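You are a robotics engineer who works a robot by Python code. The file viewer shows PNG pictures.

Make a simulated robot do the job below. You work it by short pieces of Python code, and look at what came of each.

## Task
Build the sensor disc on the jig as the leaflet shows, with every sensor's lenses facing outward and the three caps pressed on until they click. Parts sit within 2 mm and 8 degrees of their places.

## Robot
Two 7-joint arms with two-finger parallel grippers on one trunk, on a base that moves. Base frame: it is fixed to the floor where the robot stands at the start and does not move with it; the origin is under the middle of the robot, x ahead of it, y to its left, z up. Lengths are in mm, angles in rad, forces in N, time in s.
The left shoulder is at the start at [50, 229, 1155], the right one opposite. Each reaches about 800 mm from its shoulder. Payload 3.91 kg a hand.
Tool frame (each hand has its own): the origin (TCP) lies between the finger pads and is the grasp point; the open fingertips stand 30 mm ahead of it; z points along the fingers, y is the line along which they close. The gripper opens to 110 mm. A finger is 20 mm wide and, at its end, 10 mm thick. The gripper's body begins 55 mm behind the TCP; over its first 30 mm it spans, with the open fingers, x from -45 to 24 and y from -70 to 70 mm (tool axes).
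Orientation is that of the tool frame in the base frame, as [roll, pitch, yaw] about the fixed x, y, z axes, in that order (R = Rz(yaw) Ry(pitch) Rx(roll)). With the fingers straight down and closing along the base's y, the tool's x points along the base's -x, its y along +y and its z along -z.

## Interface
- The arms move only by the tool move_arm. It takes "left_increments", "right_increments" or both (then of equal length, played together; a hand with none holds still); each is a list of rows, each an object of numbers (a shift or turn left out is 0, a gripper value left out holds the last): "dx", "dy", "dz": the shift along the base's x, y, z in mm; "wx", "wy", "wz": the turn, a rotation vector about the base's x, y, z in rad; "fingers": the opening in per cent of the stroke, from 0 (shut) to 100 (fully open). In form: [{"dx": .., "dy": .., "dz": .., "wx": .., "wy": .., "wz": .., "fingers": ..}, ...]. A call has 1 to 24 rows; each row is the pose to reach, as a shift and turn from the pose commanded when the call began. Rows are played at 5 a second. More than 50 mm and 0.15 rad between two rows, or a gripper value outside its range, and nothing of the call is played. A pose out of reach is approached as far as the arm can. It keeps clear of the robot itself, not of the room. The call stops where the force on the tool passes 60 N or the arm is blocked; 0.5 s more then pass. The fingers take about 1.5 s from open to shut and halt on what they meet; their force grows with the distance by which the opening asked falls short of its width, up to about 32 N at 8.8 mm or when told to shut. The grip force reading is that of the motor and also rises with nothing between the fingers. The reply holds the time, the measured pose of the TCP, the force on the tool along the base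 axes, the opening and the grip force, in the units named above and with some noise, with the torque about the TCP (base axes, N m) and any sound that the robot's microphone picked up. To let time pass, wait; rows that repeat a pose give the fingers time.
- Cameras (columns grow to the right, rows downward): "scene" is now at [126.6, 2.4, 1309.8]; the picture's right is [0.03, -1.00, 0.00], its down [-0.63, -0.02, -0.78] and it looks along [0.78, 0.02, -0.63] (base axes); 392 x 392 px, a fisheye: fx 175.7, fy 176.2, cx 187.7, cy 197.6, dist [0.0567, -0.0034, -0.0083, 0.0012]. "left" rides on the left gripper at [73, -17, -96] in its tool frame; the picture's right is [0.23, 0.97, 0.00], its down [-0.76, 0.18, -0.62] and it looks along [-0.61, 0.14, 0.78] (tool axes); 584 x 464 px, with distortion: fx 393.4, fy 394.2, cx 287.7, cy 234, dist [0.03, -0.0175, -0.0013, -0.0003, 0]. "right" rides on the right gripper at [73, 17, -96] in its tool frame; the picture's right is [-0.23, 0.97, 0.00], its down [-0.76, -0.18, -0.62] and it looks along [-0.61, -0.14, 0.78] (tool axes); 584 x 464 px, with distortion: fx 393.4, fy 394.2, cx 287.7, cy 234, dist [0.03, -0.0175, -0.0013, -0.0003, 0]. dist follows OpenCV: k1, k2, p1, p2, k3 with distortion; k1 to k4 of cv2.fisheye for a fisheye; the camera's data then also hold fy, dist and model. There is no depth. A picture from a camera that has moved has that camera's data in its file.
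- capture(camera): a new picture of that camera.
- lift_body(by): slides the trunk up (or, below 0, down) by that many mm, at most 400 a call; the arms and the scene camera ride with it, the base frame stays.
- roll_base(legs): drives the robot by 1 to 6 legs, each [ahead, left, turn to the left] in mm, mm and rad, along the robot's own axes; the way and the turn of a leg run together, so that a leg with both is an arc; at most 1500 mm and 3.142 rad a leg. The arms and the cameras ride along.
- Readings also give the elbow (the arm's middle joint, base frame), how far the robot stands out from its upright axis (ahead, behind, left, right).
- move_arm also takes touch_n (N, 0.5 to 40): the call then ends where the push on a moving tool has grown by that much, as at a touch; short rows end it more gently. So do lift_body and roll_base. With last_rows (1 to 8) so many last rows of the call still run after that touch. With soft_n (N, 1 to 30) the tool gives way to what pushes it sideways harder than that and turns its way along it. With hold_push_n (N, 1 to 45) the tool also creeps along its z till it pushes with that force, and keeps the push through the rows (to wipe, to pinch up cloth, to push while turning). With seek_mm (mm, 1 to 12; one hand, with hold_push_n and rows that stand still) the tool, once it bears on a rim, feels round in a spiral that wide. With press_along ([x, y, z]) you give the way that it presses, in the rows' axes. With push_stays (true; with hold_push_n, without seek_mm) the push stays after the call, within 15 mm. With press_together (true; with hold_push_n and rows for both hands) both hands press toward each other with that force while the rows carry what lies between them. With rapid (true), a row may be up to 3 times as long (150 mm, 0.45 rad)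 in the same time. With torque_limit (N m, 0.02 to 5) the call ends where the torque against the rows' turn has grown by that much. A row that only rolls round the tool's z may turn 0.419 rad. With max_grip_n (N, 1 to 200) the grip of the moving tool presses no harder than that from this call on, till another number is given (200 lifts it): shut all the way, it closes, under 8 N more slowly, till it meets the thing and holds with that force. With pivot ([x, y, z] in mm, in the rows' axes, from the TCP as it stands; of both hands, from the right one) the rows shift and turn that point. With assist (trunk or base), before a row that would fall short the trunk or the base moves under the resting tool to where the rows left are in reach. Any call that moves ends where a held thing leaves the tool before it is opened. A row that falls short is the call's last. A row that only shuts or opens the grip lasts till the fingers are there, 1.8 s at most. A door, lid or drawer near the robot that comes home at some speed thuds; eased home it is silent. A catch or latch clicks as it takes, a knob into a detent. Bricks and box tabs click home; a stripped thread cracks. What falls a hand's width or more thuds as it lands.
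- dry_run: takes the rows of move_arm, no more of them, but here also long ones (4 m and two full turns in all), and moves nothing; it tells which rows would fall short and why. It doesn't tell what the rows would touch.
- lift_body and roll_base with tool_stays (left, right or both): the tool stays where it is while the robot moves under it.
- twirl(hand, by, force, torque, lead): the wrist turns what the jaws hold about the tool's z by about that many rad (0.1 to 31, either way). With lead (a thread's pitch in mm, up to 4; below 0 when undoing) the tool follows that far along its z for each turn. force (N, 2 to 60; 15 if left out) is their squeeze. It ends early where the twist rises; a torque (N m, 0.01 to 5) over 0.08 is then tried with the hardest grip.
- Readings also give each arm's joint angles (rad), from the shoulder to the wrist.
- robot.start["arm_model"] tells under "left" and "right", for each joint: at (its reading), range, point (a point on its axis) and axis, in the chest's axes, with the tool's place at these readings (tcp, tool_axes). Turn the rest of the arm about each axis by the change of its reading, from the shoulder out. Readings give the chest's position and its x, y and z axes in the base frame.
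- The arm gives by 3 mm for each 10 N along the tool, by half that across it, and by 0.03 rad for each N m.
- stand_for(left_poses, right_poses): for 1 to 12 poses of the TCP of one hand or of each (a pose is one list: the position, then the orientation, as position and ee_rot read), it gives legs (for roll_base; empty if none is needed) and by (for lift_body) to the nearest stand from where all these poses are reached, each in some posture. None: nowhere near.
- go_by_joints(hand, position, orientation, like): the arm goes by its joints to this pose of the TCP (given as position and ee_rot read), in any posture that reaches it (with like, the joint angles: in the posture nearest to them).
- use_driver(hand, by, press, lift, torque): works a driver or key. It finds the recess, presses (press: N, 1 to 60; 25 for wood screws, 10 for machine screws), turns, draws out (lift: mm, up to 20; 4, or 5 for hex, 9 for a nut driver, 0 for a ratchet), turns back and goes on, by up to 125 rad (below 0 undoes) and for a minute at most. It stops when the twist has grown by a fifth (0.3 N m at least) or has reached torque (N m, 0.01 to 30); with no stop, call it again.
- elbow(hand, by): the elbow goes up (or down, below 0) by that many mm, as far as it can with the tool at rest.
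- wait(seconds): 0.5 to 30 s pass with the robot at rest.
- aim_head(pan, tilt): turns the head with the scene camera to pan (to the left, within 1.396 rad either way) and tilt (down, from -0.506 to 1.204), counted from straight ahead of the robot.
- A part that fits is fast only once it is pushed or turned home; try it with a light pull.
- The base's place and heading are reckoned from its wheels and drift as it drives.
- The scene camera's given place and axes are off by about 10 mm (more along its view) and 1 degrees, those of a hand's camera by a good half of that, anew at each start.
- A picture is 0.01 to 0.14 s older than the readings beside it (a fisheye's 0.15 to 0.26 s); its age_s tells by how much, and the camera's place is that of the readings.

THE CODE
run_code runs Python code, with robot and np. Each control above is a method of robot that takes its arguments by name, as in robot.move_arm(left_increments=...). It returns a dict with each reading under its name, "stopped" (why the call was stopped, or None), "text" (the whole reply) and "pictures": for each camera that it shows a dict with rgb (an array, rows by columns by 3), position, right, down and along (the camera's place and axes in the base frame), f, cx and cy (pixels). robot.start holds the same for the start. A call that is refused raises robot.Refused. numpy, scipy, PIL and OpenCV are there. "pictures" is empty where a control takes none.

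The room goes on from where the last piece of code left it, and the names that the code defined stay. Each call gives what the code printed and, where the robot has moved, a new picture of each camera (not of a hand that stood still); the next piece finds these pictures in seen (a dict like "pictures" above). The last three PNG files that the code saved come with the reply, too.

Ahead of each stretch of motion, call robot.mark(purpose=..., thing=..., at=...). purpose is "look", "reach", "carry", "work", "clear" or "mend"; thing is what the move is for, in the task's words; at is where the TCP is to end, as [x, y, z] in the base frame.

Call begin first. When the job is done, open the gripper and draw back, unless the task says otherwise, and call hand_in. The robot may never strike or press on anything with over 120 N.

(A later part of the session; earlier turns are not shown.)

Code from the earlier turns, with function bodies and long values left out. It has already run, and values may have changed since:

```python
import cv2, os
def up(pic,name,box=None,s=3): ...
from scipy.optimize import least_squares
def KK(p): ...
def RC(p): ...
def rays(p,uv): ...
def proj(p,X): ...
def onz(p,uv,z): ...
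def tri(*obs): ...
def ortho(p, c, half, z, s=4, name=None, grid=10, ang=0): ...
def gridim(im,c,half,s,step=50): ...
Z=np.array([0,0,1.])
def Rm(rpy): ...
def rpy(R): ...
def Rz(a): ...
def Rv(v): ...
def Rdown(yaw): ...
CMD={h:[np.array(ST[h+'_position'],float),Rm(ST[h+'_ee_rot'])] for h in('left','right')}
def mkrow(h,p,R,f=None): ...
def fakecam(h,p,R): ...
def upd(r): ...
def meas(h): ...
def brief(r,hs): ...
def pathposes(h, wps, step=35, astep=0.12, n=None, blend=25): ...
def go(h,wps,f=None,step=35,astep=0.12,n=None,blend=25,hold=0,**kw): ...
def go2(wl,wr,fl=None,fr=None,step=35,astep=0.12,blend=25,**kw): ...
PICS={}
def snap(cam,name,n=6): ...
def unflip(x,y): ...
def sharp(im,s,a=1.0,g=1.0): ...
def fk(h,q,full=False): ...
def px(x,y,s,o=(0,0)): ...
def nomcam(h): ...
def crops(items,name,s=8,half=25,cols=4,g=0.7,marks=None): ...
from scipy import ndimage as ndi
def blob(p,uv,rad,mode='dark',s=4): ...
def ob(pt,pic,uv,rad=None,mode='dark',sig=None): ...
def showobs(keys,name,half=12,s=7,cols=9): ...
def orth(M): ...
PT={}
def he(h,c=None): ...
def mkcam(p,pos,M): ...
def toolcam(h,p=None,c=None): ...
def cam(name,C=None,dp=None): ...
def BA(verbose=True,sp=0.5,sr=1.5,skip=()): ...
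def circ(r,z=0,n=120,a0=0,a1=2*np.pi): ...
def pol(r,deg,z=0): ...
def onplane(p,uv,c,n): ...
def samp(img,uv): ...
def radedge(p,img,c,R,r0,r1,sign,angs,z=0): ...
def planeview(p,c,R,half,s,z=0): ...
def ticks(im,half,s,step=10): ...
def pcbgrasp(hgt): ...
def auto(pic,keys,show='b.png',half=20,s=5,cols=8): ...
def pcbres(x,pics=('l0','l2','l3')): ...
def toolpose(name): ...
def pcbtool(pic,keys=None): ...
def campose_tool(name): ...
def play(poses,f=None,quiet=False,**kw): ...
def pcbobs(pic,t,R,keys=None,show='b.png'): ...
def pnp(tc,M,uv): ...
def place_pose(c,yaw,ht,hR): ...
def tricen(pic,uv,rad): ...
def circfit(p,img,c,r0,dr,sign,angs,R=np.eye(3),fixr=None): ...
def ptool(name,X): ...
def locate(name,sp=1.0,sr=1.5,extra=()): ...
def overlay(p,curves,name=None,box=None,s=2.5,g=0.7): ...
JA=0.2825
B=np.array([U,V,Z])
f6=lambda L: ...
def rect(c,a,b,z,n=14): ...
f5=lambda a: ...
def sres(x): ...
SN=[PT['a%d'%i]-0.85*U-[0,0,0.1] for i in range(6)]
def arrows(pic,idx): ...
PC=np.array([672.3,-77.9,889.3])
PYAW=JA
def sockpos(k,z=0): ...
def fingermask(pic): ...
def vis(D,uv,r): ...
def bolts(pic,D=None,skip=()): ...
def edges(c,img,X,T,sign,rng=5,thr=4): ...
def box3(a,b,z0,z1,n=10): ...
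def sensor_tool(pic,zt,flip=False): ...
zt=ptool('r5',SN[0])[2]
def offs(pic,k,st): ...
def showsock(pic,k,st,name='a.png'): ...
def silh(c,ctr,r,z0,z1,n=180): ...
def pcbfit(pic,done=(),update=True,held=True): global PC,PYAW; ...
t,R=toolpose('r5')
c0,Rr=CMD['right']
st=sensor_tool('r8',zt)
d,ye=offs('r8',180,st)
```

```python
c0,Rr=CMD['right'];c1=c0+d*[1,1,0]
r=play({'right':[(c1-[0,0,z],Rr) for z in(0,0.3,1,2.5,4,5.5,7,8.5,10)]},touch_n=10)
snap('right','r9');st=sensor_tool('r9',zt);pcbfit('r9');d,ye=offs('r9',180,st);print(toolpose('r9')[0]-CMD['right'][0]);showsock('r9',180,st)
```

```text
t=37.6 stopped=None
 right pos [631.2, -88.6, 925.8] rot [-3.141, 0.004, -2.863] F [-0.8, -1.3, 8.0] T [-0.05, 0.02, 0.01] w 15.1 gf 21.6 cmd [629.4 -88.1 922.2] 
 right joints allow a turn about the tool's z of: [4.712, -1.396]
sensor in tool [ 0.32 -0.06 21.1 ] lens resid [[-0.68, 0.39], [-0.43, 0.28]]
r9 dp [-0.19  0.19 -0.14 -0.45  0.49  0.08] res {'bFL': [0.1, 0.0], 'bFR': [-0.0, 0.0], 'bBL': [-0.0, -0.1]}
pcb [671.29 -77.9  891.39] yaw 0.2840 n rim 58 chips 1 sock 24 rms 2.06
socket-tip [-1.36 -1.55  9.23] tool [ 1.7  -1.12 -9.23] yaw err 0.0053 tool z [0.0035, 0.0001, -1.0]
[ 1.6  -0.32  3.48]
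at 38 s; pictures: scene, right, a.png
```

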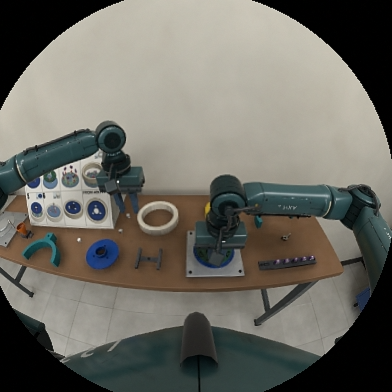

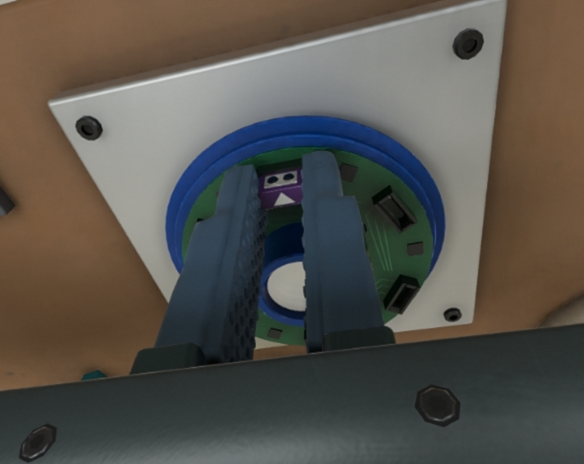

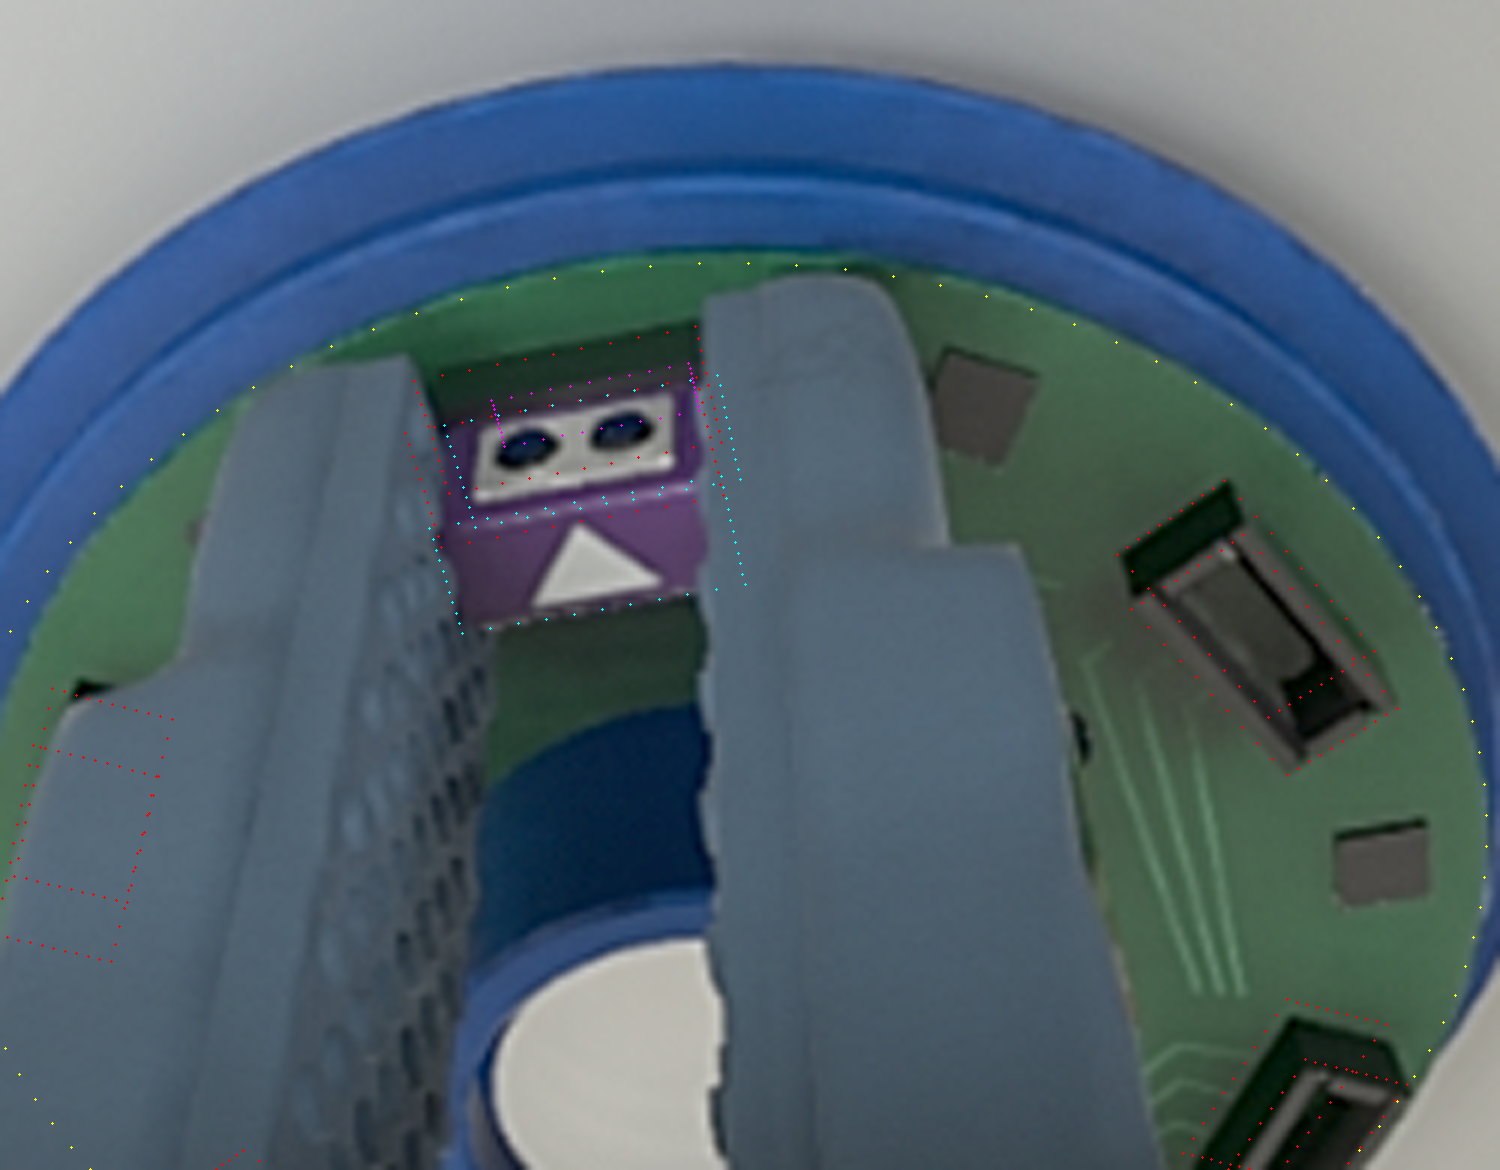

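```python
PC=np.array([671.96,-77.34,888.7]);PYAW=0.2759
def pcb6(pic,done=(),held=True,x0=None,verbose=True):
    D=fingermask(pic);bolts(pic,D);locate(pic);c=cam(pic);im=c['rgb'].astype(float);G=im[...,1]-im[...,2];GR=im[...,1]-im[...,0]
    x=np.r_[PC,PYAW,0,0] if x0 is None else np.array(x0,float);M=silh(c,PC,52,-1.6,0);T=np.cross(Z,M)/52
    t,R=toolpose(pic);hm=np.zeros((464,584),np.uint8)
    RR=lambda y:Rv([y[4],y[5],0])@Rz(y[3]);W=lambda y,m:y[:3]+np.array(m)@RR(y).T
    if held: cv2.fillConvexPoly(hm,cv2.convexHull(proj(c,t+np.vstack([box3(4.2,8.5,20.5,33),rect([0,0],2,6.5,38.5)])@R.T).astype(np.int32)),1)
    for j in done: cv2.fillConvexPoly(hm,cv2.convexHull(proj(c,W(x,(box3(4.2,8.5,0,17)+[43.55,0,0])@Rz(np.radians(j)).T)).astype(np.int32)),1)
    if hm.any(): D=np.minimum(D,ndi.distance_transform_edt(1-hm))
    for it in range(5):
        chips=[]
        for a in range(30,360,60):
            m=pol(45,a,0.6);X=W(x,m);uv=proj(c,X)[0];rad=3.2*393/((X-c['position'])@c['along'])
            if not vis(D,uv,rad*1.1)[0]: continue
            u=blob(pic,uv,rad,'ng');q=proj(c,X+circ(5.4,0,20))-uv+u
            if ((samp(G,q)>3)&(samp(GR,q)>8)).mean()>0.84 and np.linalg.norm(u-uv)<7: chips.append((m,u))
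        e,n,ok=edges(c,G,W(x,M),T@RR(x).T,0,5,5);Mx=M
        M0=silh(c,x[:3],52,-1.6,0);Wn=lambda y,m:y[:3]+m@Rv([y[4],y[5],0]).T
        e,n,ok=edges(c,G,Wn(x,M0),T,0,6,5);ok&=vis(D,e,5);gi=samp(G,e+3*n);go_=samp(G,e-3*n);ok&=(np.maximum(gi,go_)>8)&(np.minimum(gi,go_)<-15)
        SM=[];STt=[]
        for j in range(0,360,60):
            if j in done: continue
            cs=np.array([(43.55+a*3.75,b*8.25,z) for a in(-1,1) for b in(-1,1) for z in(0,5.9)])@Rz(np.radians(j)).T
            hi=cv2.convexHull(proj(c,W(x,cs)).astype(np.float32),returnPoints=False).ravel()
            for a,b in zip(hi,np.roll(hi,-1)):
                L=np.linalg.norm(cs[b]-cs[a])
                if L>7:
                    for q in np.linspace(0.2,0.8,5): SM.append(cs[a]+q*(cs[b]-cs[a]));STt.append((cs[b]-cs[a])/L)
        if SM:
            SM=np.array(SM);e2,n2,ok2=edges(c,im[...,1],W(x,SM),np.array(STt)@RR(x).T,-1,5 if it<2 else 2.5,6);ok2&=vis(D,e2,3)&(samp(GR,e2-2.5*n2)>10)&(samp(G,e2-2.5*n2)>6)
        def res(y):
            r=np.r_[((proj(c,Wn(y,M0))-e)*n).sum(1)[ok]/0.7,np.ravel([(proj(c,W(y,m))[0]-u)/0.3 for m,u in chips]),(y[2]-PC[2])/1.0,(y[3]-PYAW)/0.02,y[4:]/0.04]
            if len(SM): r=np.r_[r,((proj(c,W(y,SM))-e2)*n2).sum(1)[ok2]/0.6]
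            return r
        s=least_squares(res,x,loss='cauchy',f_scale=4 if it<2 else 1.5);x=s.x
    print('pcb6',x[:3],'yaw %.4f'%x[3],'normal(U,V) deg',np.degrees(RR(x)[:,2]@B.T)[:2],'rim',ok.sum(),'chips',len(chips),'sock',ok2.sum() if len(SM) else 0,'rms',np.sqrt((s.fun**2).mean()).round(2))
    return x[:3],RR(x)
c6,R6=pcb6('r8');c6,R6=pcb6('r9');t,R=toolpose('r9');print('sensor top in pcb',(t+R@st-c6)@R6)
overlay('r9',[c6+np.vstack([(box3(3.75,8.25,0,5.9)+[43.55,0,0])@Rz(np.radians(j)).T for j in range(0,360,60)])@R6.T,c6+circ(52)@R6.T,PC+circ(55,-3.2),PC+circ(61,-7)],'a.png',(150,100,460,360),5)
overlay('r8',[PC+circ(52),PC+circ(52),PC+circ(55,-3.2),PC+circ(61,-7)],'b.png',(150,100,460,360),5)
```

```text
r8 dp [ 0.41  0.82 -0.05 -0.26  0.27  0.4 ] res {'bFL': [0.0, 0.0], 'bFR': [-0.0, 0.1], 'bBL': [0.0, -0.1]}
pcb6 [672.07 -77.31 888.62] yaw 0.2784 normal(U,V) deg [-0.1  -0.19] rim 81 chips 1 sock 26 rms 1.17
r9 dp [-0.19  0.19 -0.14 -0.45  0.49  0.08] res {'bFL': [0.1, 0.0], 'bFR': [-0.0, 0.0], 'bBL': [-0.0, -0.1]}
pcb6 [673.02 -77.02 890.1 ] yaw 0.2804 normal(U,V) deg [-3.74  0.12] rim 55 chips 2 sock 25 rms 0.89
sensor top in pcb [-42.73   0.57  17.29]
at 38 s; pictures: a.png, b.png
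```

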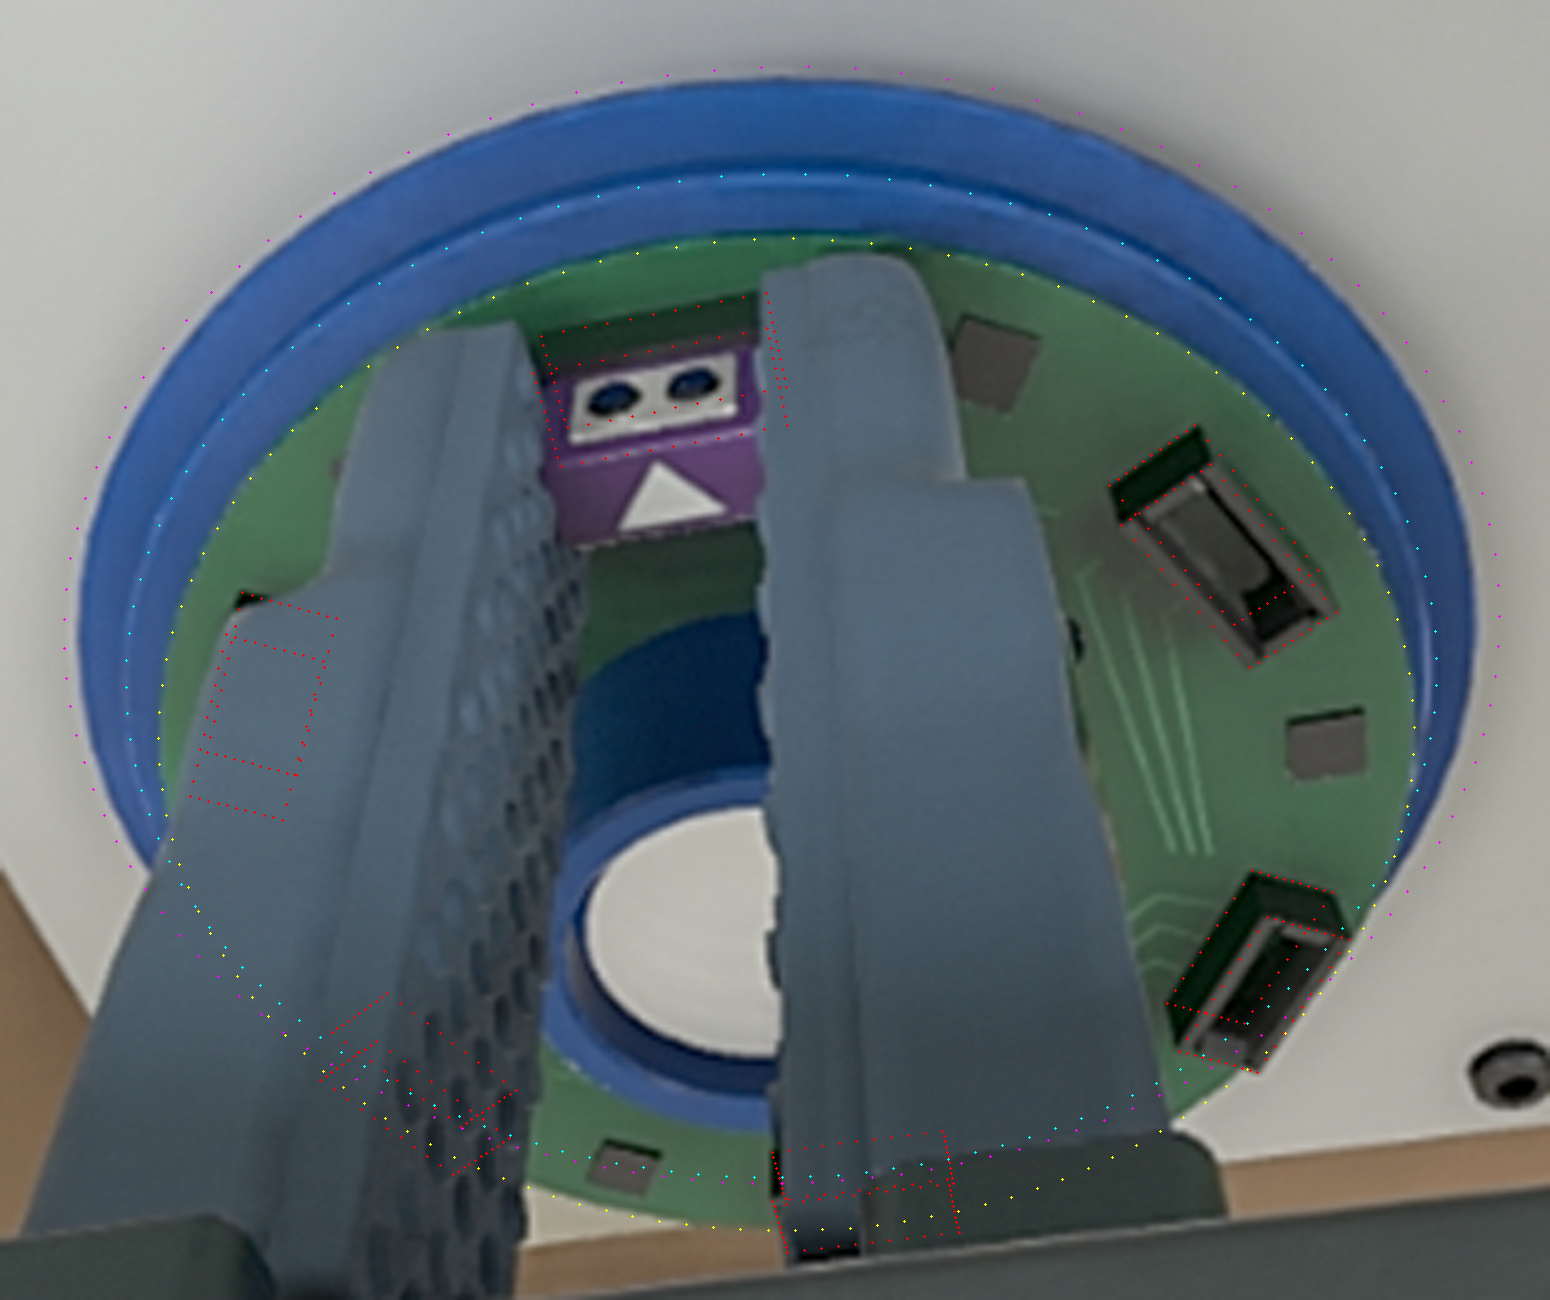

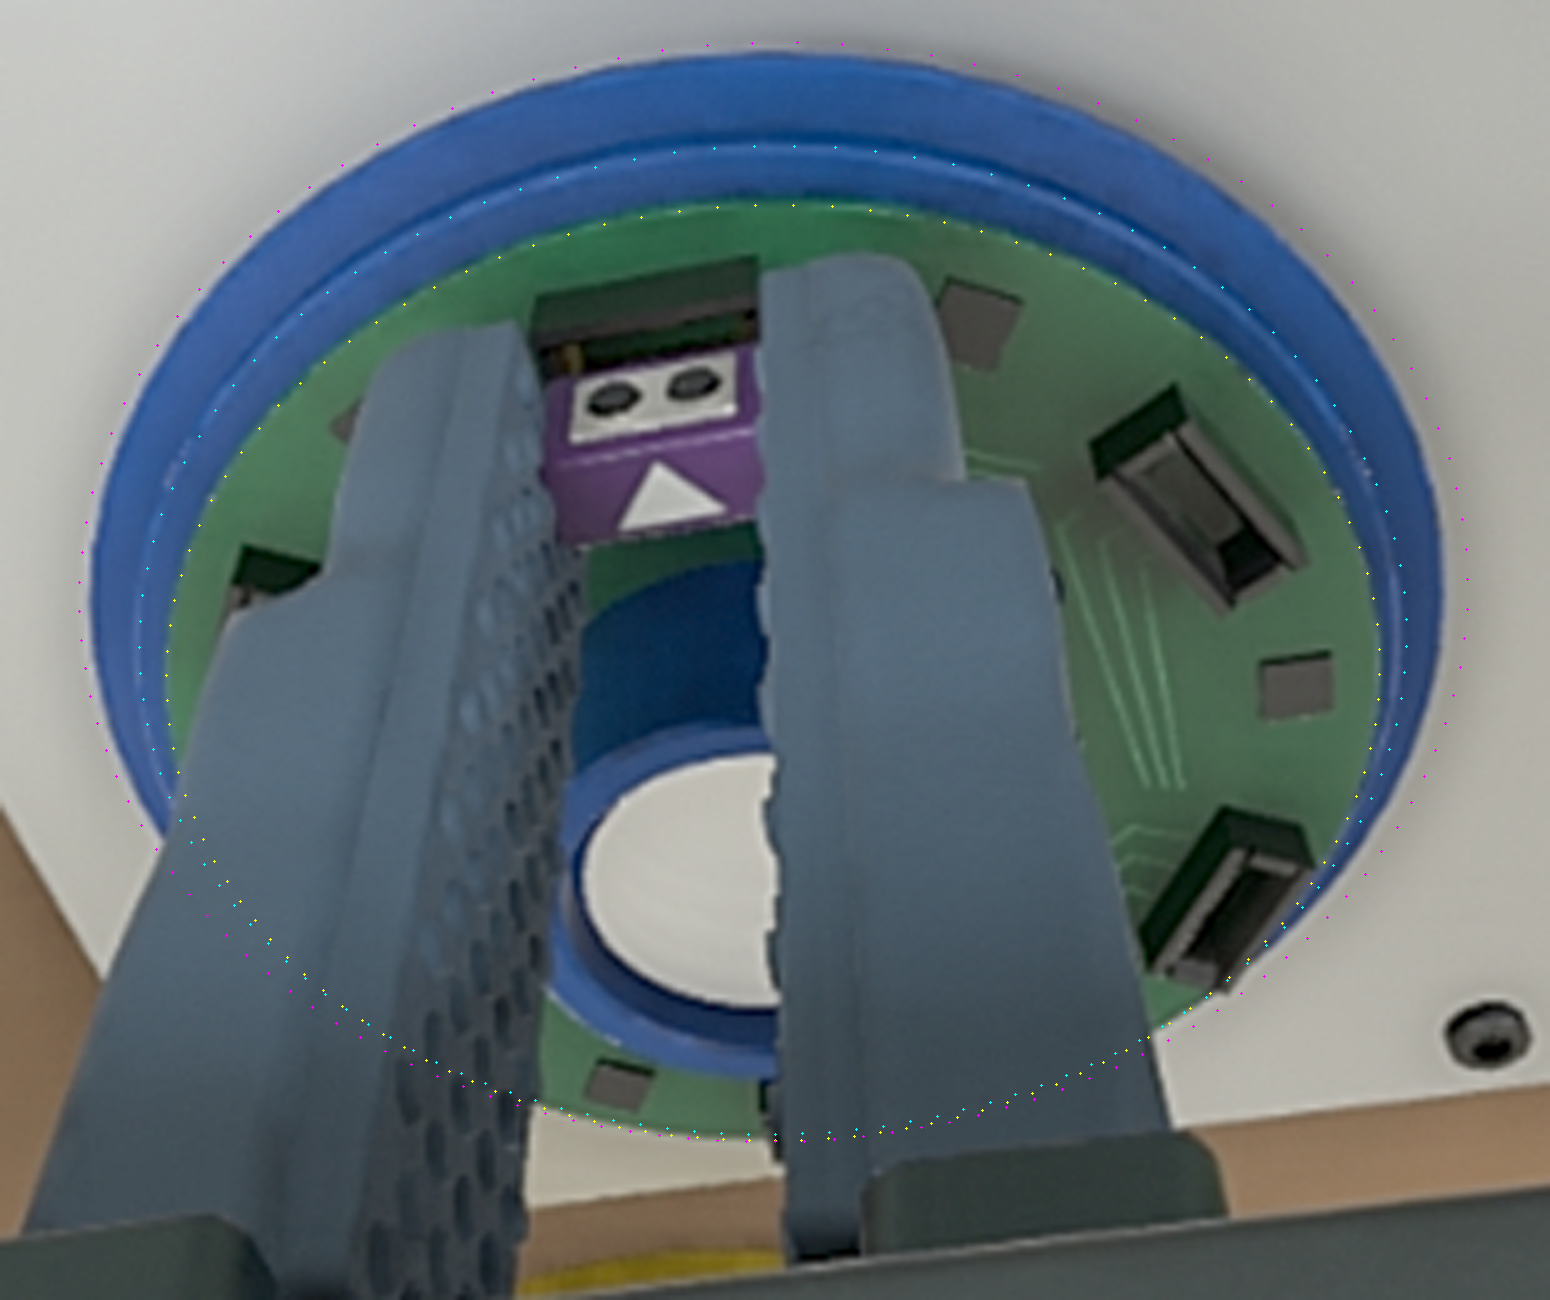

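```python
c0,Rr=CMD['right'];c1=np.array([c0[0],c0[1],926.4])
robot.mark(purpose='clear',thing='sensor 1',at=(c1+[0,0,30]).round(1).tolist())
r=play({'right':[(c1,Rr)]*3},{'right':[0,20,20]})
snap('right','r10');c6,R6=pcb6('r10',done=[180],held=False)
def checksens(pic,ks,c6,R6):
    c=cam(pic);D=fingermask(pic)
    for k in ks:
        X=c6+R6@pol(43.55-0.85,k,17.0);uv=proj(c,X)[0]
        if vis(D,uv,8)[0]:
            Y=onplane(c,[tricen(pic,uv,8)],X,R6[:,2])[0];print('sensor',k,'arrow off (radial,tang)',((Y-X)@R6@Rz(np.radians(k)))[:2])
def showall(pic,c6,R6,done,name='a.png',box=(150,100,460,360),s=5):
    overlay(pic,[c6+np.vstack([(box3(3.75,8.25,0,5.9)+[43.55,0,0])@Rz(np.radians(j)).T for j in range(0,360,60)])@R6.T,c6+circ(52)@R6.T]+([c6+np.vstack([rect([43.55,0],3.5,8,16.9)@Rz(np.radians(j)).T for j in done])@R6.T] if len(done) else []),name,box,s)
checksens('r10',[180],c6,R6);showall('r10',c6,R6,[180]);print(toolpose('r10')[0]-CMD['right'][0])
```

```text
t=38.9 stopped=None
 right pos [630.5, -88.0, 925.5] rot [-3.141, 0.004, -2.863] F [0.8, 0.3, 0.0] T [-0.03, 0.0, -0.02] w 21.8 gf 0.0 cmd [629.4 -88.1 926.4] 
 left_mean force: [0.36, -0.12, 0.25] | right_mean force: [0.34, -0.05, 0.49] | right joints allow a turn about the tool's z of: [4.712, -1.396]
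r10 dp [-0.56 -0.72  0.2  -0.48  0.39  0.03] res {'bFL': [0.0, 0.0], 'bFR': [-0.0, 0.0], 'bBL': [-0.0, -0.1]}
pcb6 [673.1  -76.74 888.51] yaw 0.2821 normal(U,V) deg [-0.38  0.17] rim 53 chips 1 sock 12 rms 0.84
sensor 180 arrow off (radial,tang) [-0.26 -0.19]
[ 0.53 -0.62 -0.7 ]
at 39 s; pictures: scene, right, a.png
```

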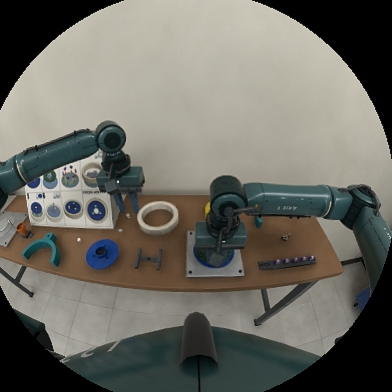

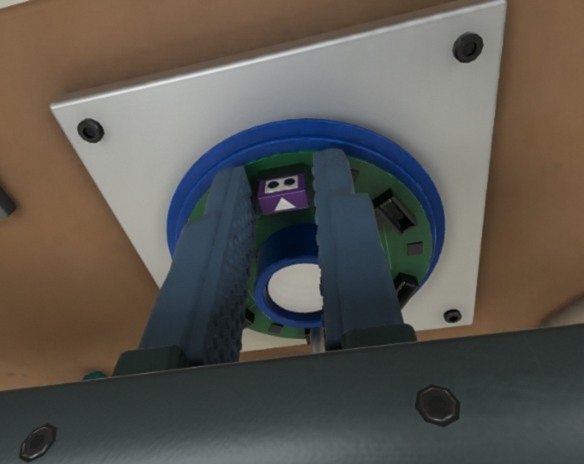

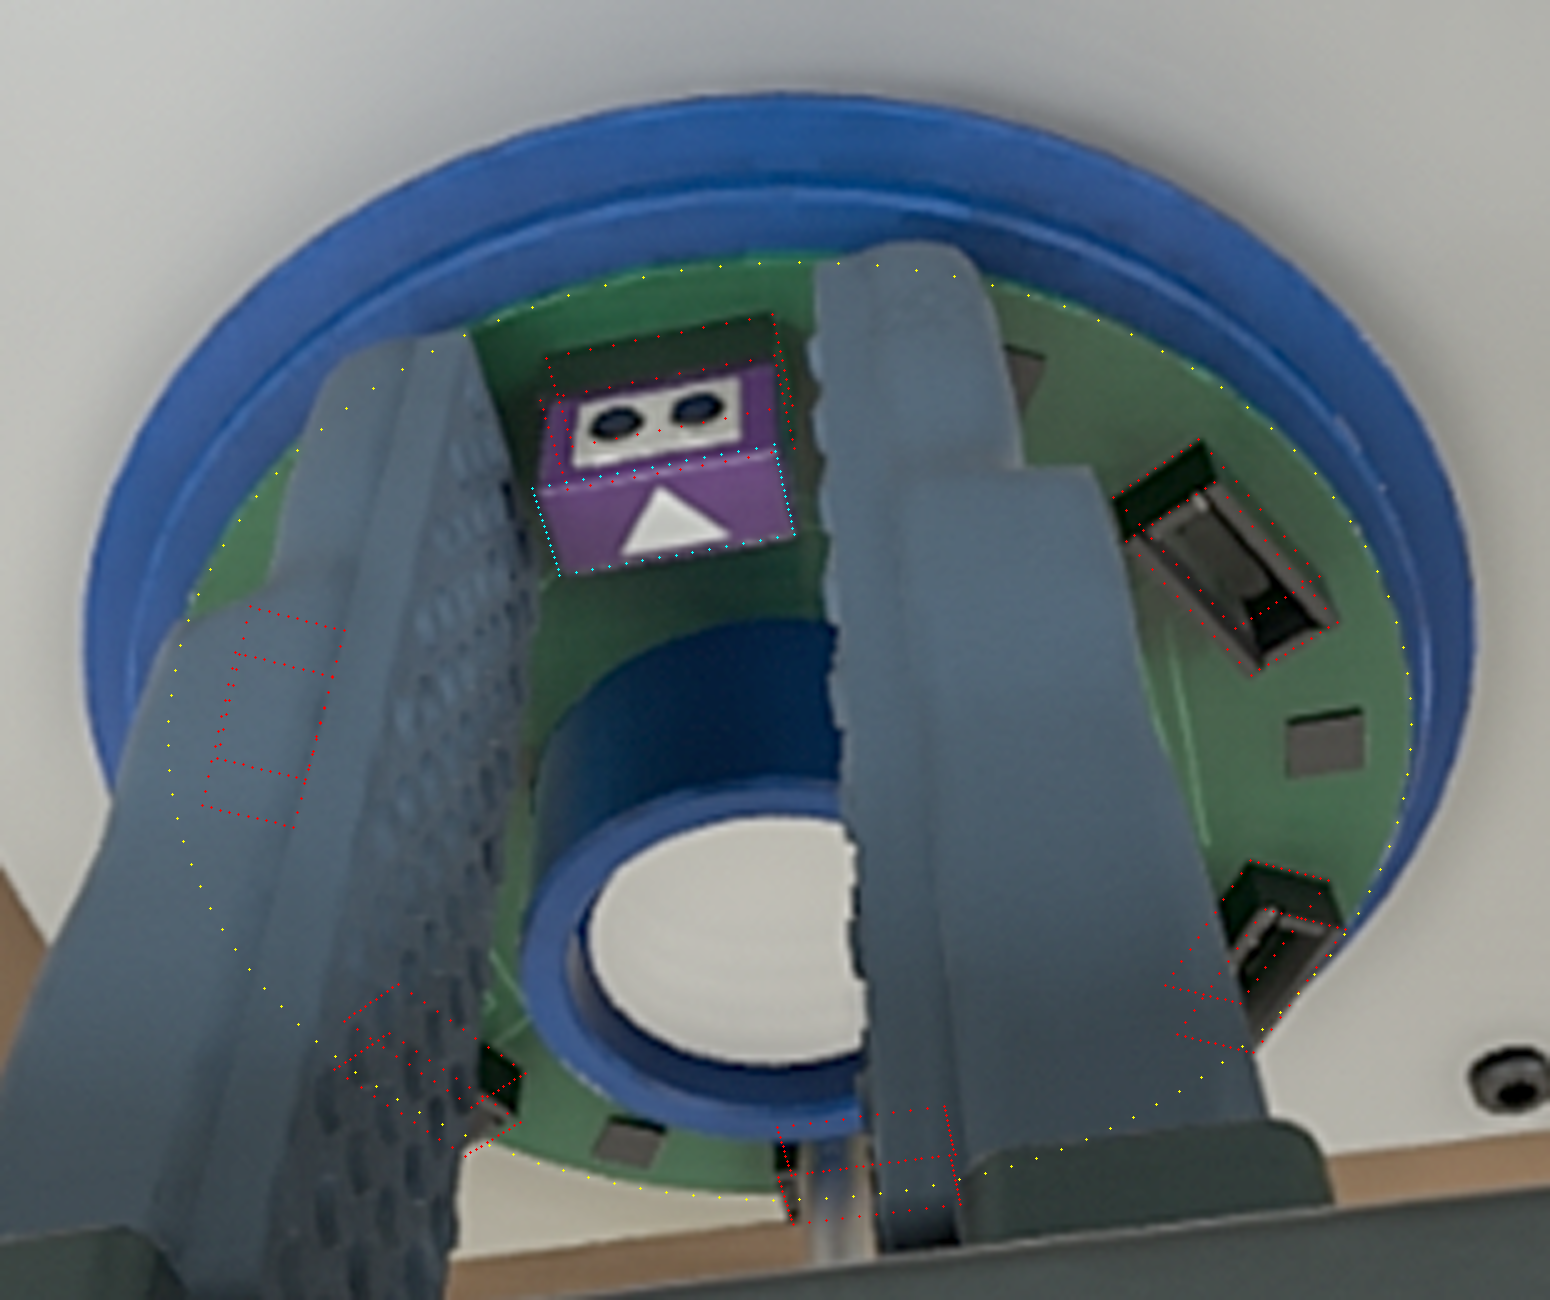

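```python
PC=np.array([c6[0],c6[1],888.65]);PYAW=0.2815;DONE=[180]
OFF=np.array([0.95,-0.95,-0.2]);ROFF=np.radians(0)+0.003
NP=[10]
def rsnap(h='right'):
    NP[0]+=1;n='%s%d'%(h[0],NP[0]+(100 if h=='left' else 0));snap(h,n);return n
def Rw(yaw): return Rdown(JA+yaw+ROFF)
def yawpath(pts,y0,y1,fr):
    # waypoints with yaw fractions; split so that no leg turns over 1.5 rad
    out=[];pp=CMD['right'][0];pf=0
    for p,f in zip(pts,fr):
        out.append((np.array(p,float),Rw(y0+f*(y1-y0))))
    return out
def rackloc(pic,i,own=True):
    c=cam(pic);D=fingermask(pic)
    for j in range(i if own else i+1,6):
        uv=proj(c,PT['a%d'%j])[0]
        if vis(D,uv,11)[0] and 16<uv[0]<568 and uv[1]>16: ob('a%d'%j,pic,tricen(pic,uv,8),sig=.3)
    bolts(pic,D);locate(pic)
def pick(i,y0,y1,zc=956):
    c0=CMD['right'][0];hv=SN[i]+[0,0,36]-OFF
    robot.mark(purpose='reach',thing='sensor %d'%(i+1),at=(SN[i]+[0,0,21.2]).round(1).tolist())
    a=np.r_[c0[:2],zc];b=np.r_[hv[:2],zc-8];m=(a+b)/2+[0,0,8]
    r=go('right',yawpath([a,m,b,hv],y0,y1,[0,.5,1,1]),step=26,astep=0.145,blend=14,hold=1)
    if r['stopped']: return
    n=rsnap();rackloc(n,i);t,R=toolpose(n);print('err',t-CMD['right'][0],'sensor in tool',ptool(n,SN[i]),'yaw',np.arctan2(-R[1,0],-R[0,0])-JA);return n
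def descend(i,n):
    t,R=toolpose(n);e=t-CMD['right'][0];e=0.6*e+0.4*OFF;e[2]=OFF[2];g=SN[i]+[0,0,21.2]-e;Rr=CMD['right'][1]
    r=play({'right':[(g+[0,0,z],Rr) for z in(11,6.5,2.5,0)]},touch_n=5)
    n=rsnap();rackloc(n,i);x=ptool(n,SN[i]);print('err',toolpose(n)[0]-CMD['right'][0],'sensor in tool',x);return n,x,r
for k in(240,120,60,0,300):
    y=np.radians({240:60,120:-60,60:-120,0:-180,300:-60}[k]);p_=sockpos(k,38)
    print(k,robot.dry_run(right_increments=[mkrow('right',p_+[0,0,30],Rw(y/2)),mkrow('right',p_+[0,0,30],Rw(y*0.99)),mkrow('right',p_,Rw(y*0.99))])['text'])
n=pick(1,0,0,950)
if np.abs(ptool(n,SN[1])[:2]).max()<2: n,x,r=descend(1,n)
up(sharp(PICS[n]['rgb'],1,0.8,0.7),'a.png',(150,120,400,250),5)
```

```text
240 every row is in reach
120 every row is in reach
60 every row is in reach
0 every row is in reach
300 every row is in reach
t=41.9 stopped=None
 right pos [676.2, -267.8, 919.9] rot [-3.138, 0.001, -2.854] F [0.1, 0.0, 0.4] T [0.02, -0.03, 0.0] w 21.8 gf 0.1 cmd [ 674.9 -267.4  920.5] 
 right joints allow a turn about the tool's z of: [5.061, -0.873]
r11 dp [-0.45 -0.85 -0.24  0.38  0.16 -0.82] res {'a1': [0.0, 0.1], 'a3': [-0.0, -0.1], 'a4': [-0.0, -0.1]}
err [ 0.87 -1.25 -0.82] sensor in tool [-0.12  0.37 35.38] yaw 0.004270622302341764
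t=43.0 stopped=None
 right pos [678.0, -269.2, 905.3] rot [-3.138, 0.001, -2.854] F [-1.2, 0.1, -0.1] T [0.04, 0.05, -0.03] w 21.8 gf 0.0 cmd [ 674.9 -267.2  905.7] 
 right joints allow a turn about the tool's z of: [5.061, -0.873]
r12 dp [-1.18  0.83 -0.33  0.55  0.19 -0.98] res {'a1': [0.1, 0.1], 'a3': [-0.0, -0.0], 'a4': [-0.0, -0.1]}
err [ 1.9  -1.14 -0.71] sensor in tool [ 0.97  0.36 20.69]
at 43 s; pictures: scene, right, a.png
```

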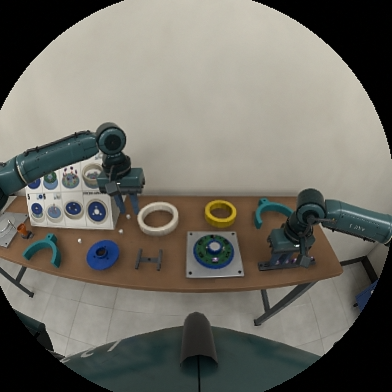

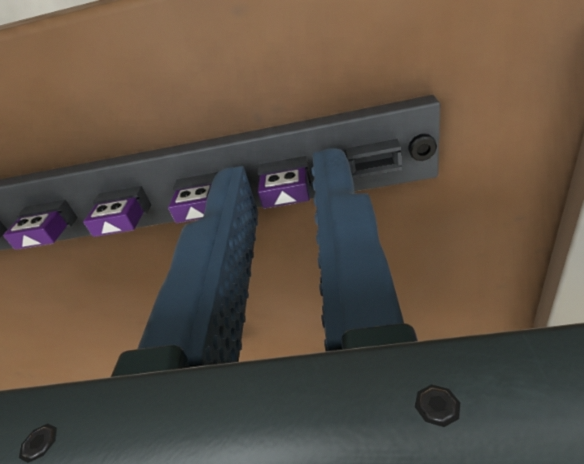

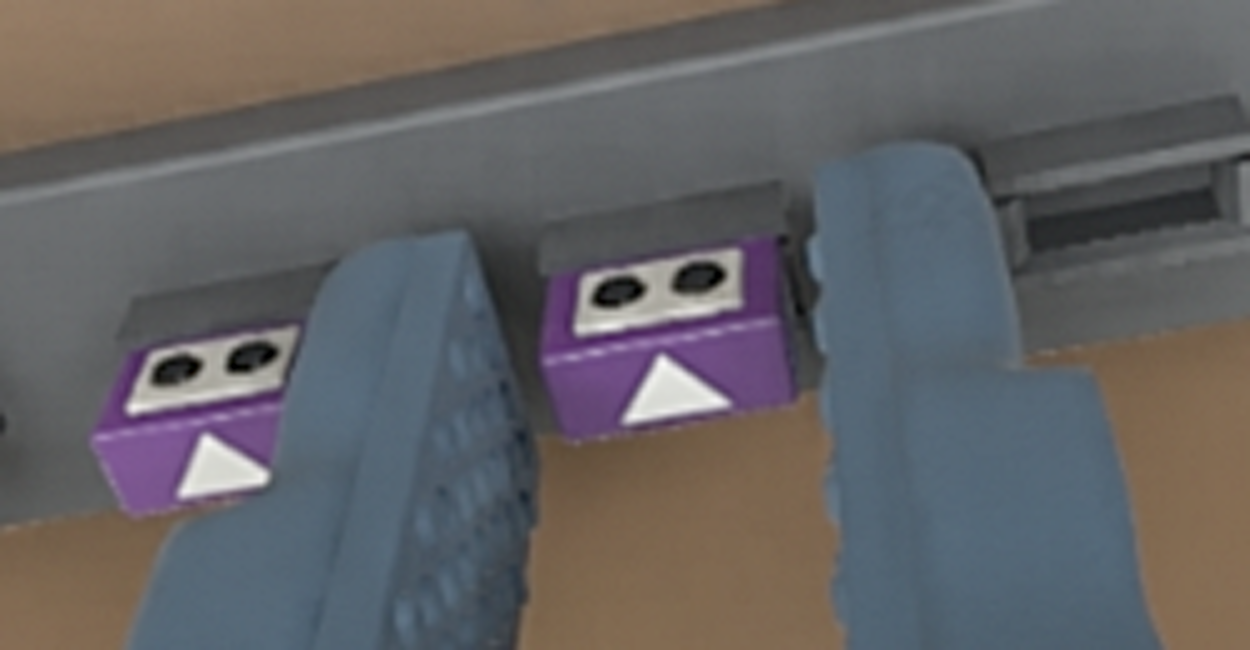

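```python
def grip(i,flip=False):
    c0,Rr=CMD['right'];r=play({'right':[(c0,Rr)]*2},{'right':0},max_grip_n=26)
    n=rsnap();rackloc(n,i);zt=ptool(n,SN[i])[2];print(ptool(n,SN[i]));return r,zt
def carry(i,k,y0,y1,st,via=(),zc=958):
    c0,Rr=CMD['right'];R=Rdown(PYAW+y1);tg=sockpos(k,5.9+3.0+16.5)-R@st-OFF
    robot.mark(purpose='carry',thing='sensor %d'%(i+1),at=(sockpos(k,16.9)-R@st).round(1).tolist())
    pts=[c0+[0,0,14],np.r_[c0[:2],zc-8]]+(list(via) or [np.r_[(c0+tg)[:2]/2,zc+6]])+[np.r_[tg[:2],zc],tg]
    L=np.r_[0,np.cumsum(np.linalg.norm(np.diff(pts[1:-1],axis=0),axis=1))];fr=[0]+list(L/L[-1])+[1]
    return go('right',yawpath(pts,y0,y1+PYAW-JA,fr),step=24,astep=0.145,blend=14,hold=1)
def look(k,zt,flip=False):
    global PC,PYAW
    n=rsnap();st=sensor_tool(n,zt,flip);c6,R6=pcb6(n,done=DONE);t,R=toolpose(n)
    d=c6+R6@pol(43.55,k,5.9)-(t+R@(st+[0,0,16.5]));yaw=np.arctan2(R6[1,0],R6[0,0])
    if R6[2,2]>np.cos(0.015):
        PC=np.r_[c6[:2],PC[2]];PYAW=yaw;x=pcbfit(n,done=DONE,update=False);d2=x[:3]+Rz(x[3])@pol(43.55,k,5.9)-(t+R@(st+[0,0,16.5]));print('d6',d,'d4',d2);d=(d+d2)/2
    ye=(yaw+np.radians(k)-np.arctan2(R[1,0],R[0,0])+np.pi/2)%np.pi-np.pi/2
    print('>> socket-tip',d,'tool',d@R,'yaw err %.4f'%ye,'err',t-CMD['right'][0])
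    overlay(n,[c6+np.vstack([(box3(3.75,8.25,0,5.9)+[43.55,0,0])@Rz(np.radians(j)).T for j in range(0,360,60)])@R6.T,c6+circ(52)@R6.T,t+(st+box3(3.5,8,0,11))@R.T,c6+np.vstack([rect([43.55,0],3.5,8,16.9)@Rz(np.radians(j)).T for j in DONE])@R6.T],'a.png',(150,100,460,360) if not flip else (130,0,460,260),4.5)
    return n,st,d,ye
r,zt=grip(1);st=sensor_tool('r%d'%NP[0],zt)
if 13<r['right_grip_width']<17:
    r=carry(1,240,0,np.radians(60),st,zc=950)
    n,st,d,ye=look(240,zt)
```

```text
t=44.0 stopped=None
 right pos [677.9, -269.2, 905.4] rot [-3.138, 0.001, -2.854] F [0.1, 0.0, -0.1] T [0.01, -0.02, -0.01] w 15.0 gf 24.0 cmd [ 674.9 -267.2  905.7] 
 left_mean force: [-0.26, 0.01, -0.23] | right_mean force: [-0.13, -0.39, -0.05] | right joints allow a turn about the tool's z of: [5.061, -0.873]
r13 dp [-1.01  0.7  -0.63  0.13  0.07 -0.33] res {'a3': [0.1, 0.0], 'a4': [-0.1, -0.1]}
[ 0.99  0.5  20.49]
sensor in tool [ 1.16 -0.03 20.49] lens resid [[-0.29, 0.28], [-0.05, 0.34]]
t=47.1 stopped=None
 right pos [662.6, -116.7, 935.0] rot [-3.136, 0.004, -1.814] F [-0.3, 0.0, -0.2] T [0.01, -0.01, 0.0] w 15.0 gf 24.9 cmd [ 662.  -116.9  934.7] 
 right joints allow a turn about the tool's z of: [5.934, -0.175]
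sensor in tool [ 1.15 -0.09 20.49] lens resid [[-0.22, 0.19], [0.15, 0.21]]
r14 dp [ 0.1  -0.56  0.5   0.    0.04 -0.17] res {'bFL': [0.0, 0.0], 'bBR': [-0.0, -0.0]}
pcb6 [672.63 -76.75 888.96] yaw 0.2784 normal(U,V) deg [-0.12  0.17] rim 84 chips 1 sock 17 rms 0.43
r14 dp [ 0.1  -0.56  0.5   0.    0.04 -0.16] res {'bFL': [0.0, 0.0], 'bBR': [-0.0, -0.0]}
pcb [672.66 -76.66 888.72] yaw 0.2789 n rim 84 chips 1 sock 17 rms 0.45
d6 [-0.7  -0.68 -3.58] d4 [-0.64 -0.62 -3.89]
>> socket-tip [-0.67 -0.65 -3.73] tool [0.8  0.52 3.73] yaw err -0.0019 err [ 0.75 -0.32  0.76]
at 47 s; pictures: scene, right, a.png
```

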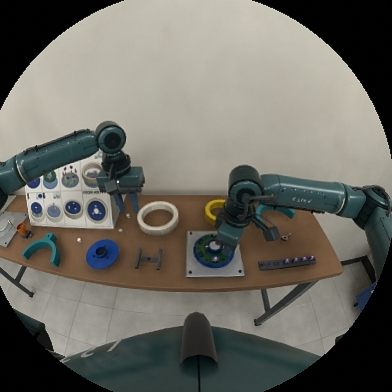

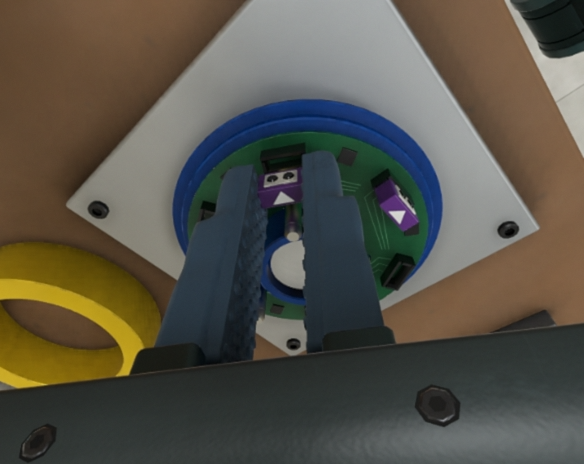

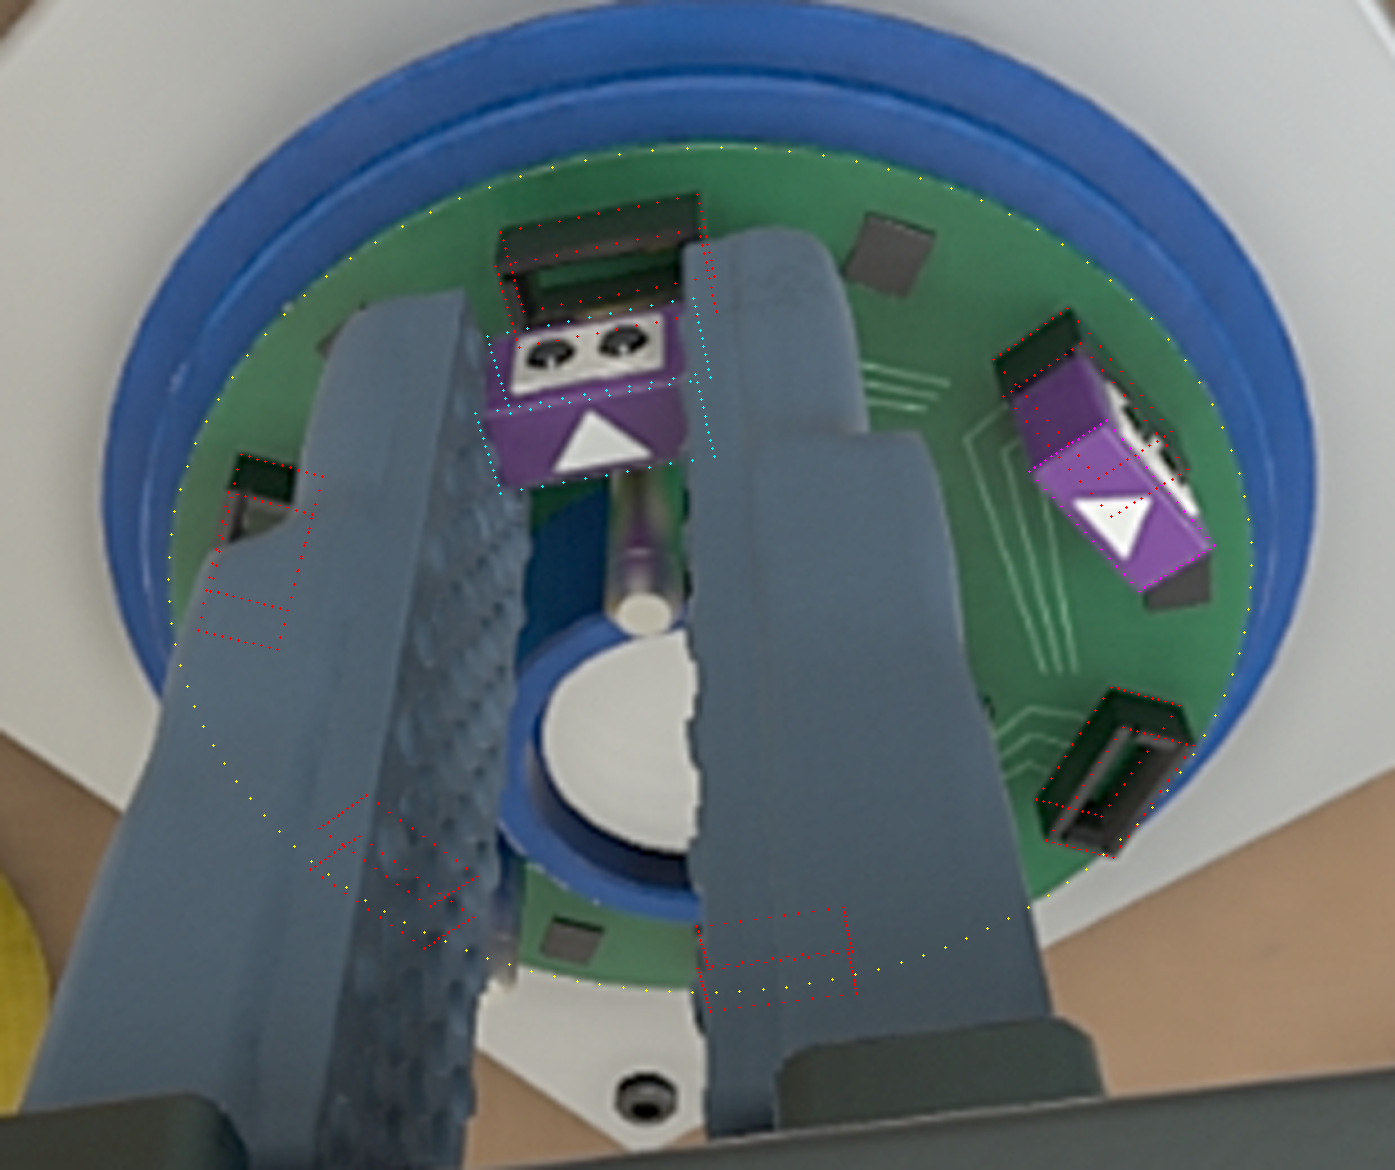

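```python
def insert(n,k,st,d,w=0.7,extra=1.5):
    c0,Rr=CMD['right'];t,R=toolpose(n);e=t-c0;e=w*e+(1-w)*OFF;e[2]=OFF[2];m=t+d-e
    zs=[z for z in(2.0,0.8,-0.6,-2.2,-4,-5.5,-5.5-extra) if m[2]+z<c0[2]+0.6]
    r=play({'right':[(m+[0,0,z],Rr) for z in zs]},touch_n=7);return r
def seated(k,zt,flip=False):
    n=rsnap();st=sensor_tool(n,zt,flip);c6,R6=pcb6(n,done=DONE);t,R=toolpose(n);x=(t+R@st-c6)@R6@Rz(np.radians(k))-[43.55,0,16.9];print('>> sensor off its seat',x,'err',t-CMD['right'][0]);return n,x
def release(i,k,rise=1.2,flip=False):
    global PC,PYAW
    c0,Rr=CMD['right'];c1=c0+[0,0,rise]
    robot.mark(purpose='clear',thing='sensor %d'%(i+1),at=(c1+[0,0,28]).round(1).tolist())
    r=play({'right':[(c1,Rr)]*2},{'right':20});DONE.append(k)
    n=rsnap();c6,R6=pcb6(n,done=DONE,held=False);checksens(n,DONE,c6,R6);showall(n,c6,R6,DONE,'b.png',(150,100,460,360) if not flip else (130,0,460,260),4.5)
    if R6[2,2]>np.cos(0.015): PC=np.r_[c6[:2],PC[2]]
    return r
r=insert(n,240,st,d);n,x=seated(240,zt)
if x[2]<1.0 and np.abs(x[:2]).max()<1.5: release(1,240)
```

```text
t=48.8 stopped=None
 right pos [662.9, -119.3, 926.1] rot [-3.136, 0.005, -1.813] F [-0.8, -0.3, 4.3] T [0.0, 0.05, -0.01] w 15.0 gf 24.4 cmd [ 661.2 -117.4  925. ] 
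 right joints allow a turn about the tool's z of: [5.934, -0.175]
sensor in tool [ 1.16 -0.1  20.49] lens resid [[-0.22, 0.16], [0.16, 0.11]]
r15 dp [ 0.19 -0.1  -0.02  0.13  0.24 -0.45] res {'bFL': [-0.0, 0.0], 'bBR': [-0.0, -0.0]}
pcb6 [672.99 -77.31 892.25] yaw 0.2927 normal(U,V) deg [-3.18 -4.56] rim 57 chips 1 sock 16 rms 0.72
>> sensor off its seat [-0.76  0.33  0.65] err [ 1.87 -2.    1.11]
t=49.5 stopped=None
 right pos [663.2, -118.0, 925.9] rot [3.14, 0.002, -1.814] F [0.0, 0.4, 0.7] T [-0.02, -0.02, 0.0] w 21.8 gf 0.1 cmd [ 661.2 -117.4  926.2] 
 right joints allow a turn about the tool's z of: [5.934, -0.175]
r16 dp [-0.29 -0.48 -0.04 -0.01  0.13 -0.11] res {'bFL': [0.0, 0.0], 'bBR': [-0.0, -0.0]}
pcb6 [673.08 -77.02 889.11] yaw 0.2901 normal(U,V) deg [-0.16  0.12] rim 55 chips 1 sock 6 rms 0.25
sensor 180 arrow off (radial,tang) [ 0.12 -0.08]
sensor 240 arrow off (radial,tang) [-0.07 -0.12]
at 50 s; pictures: scene, right, b.png
```

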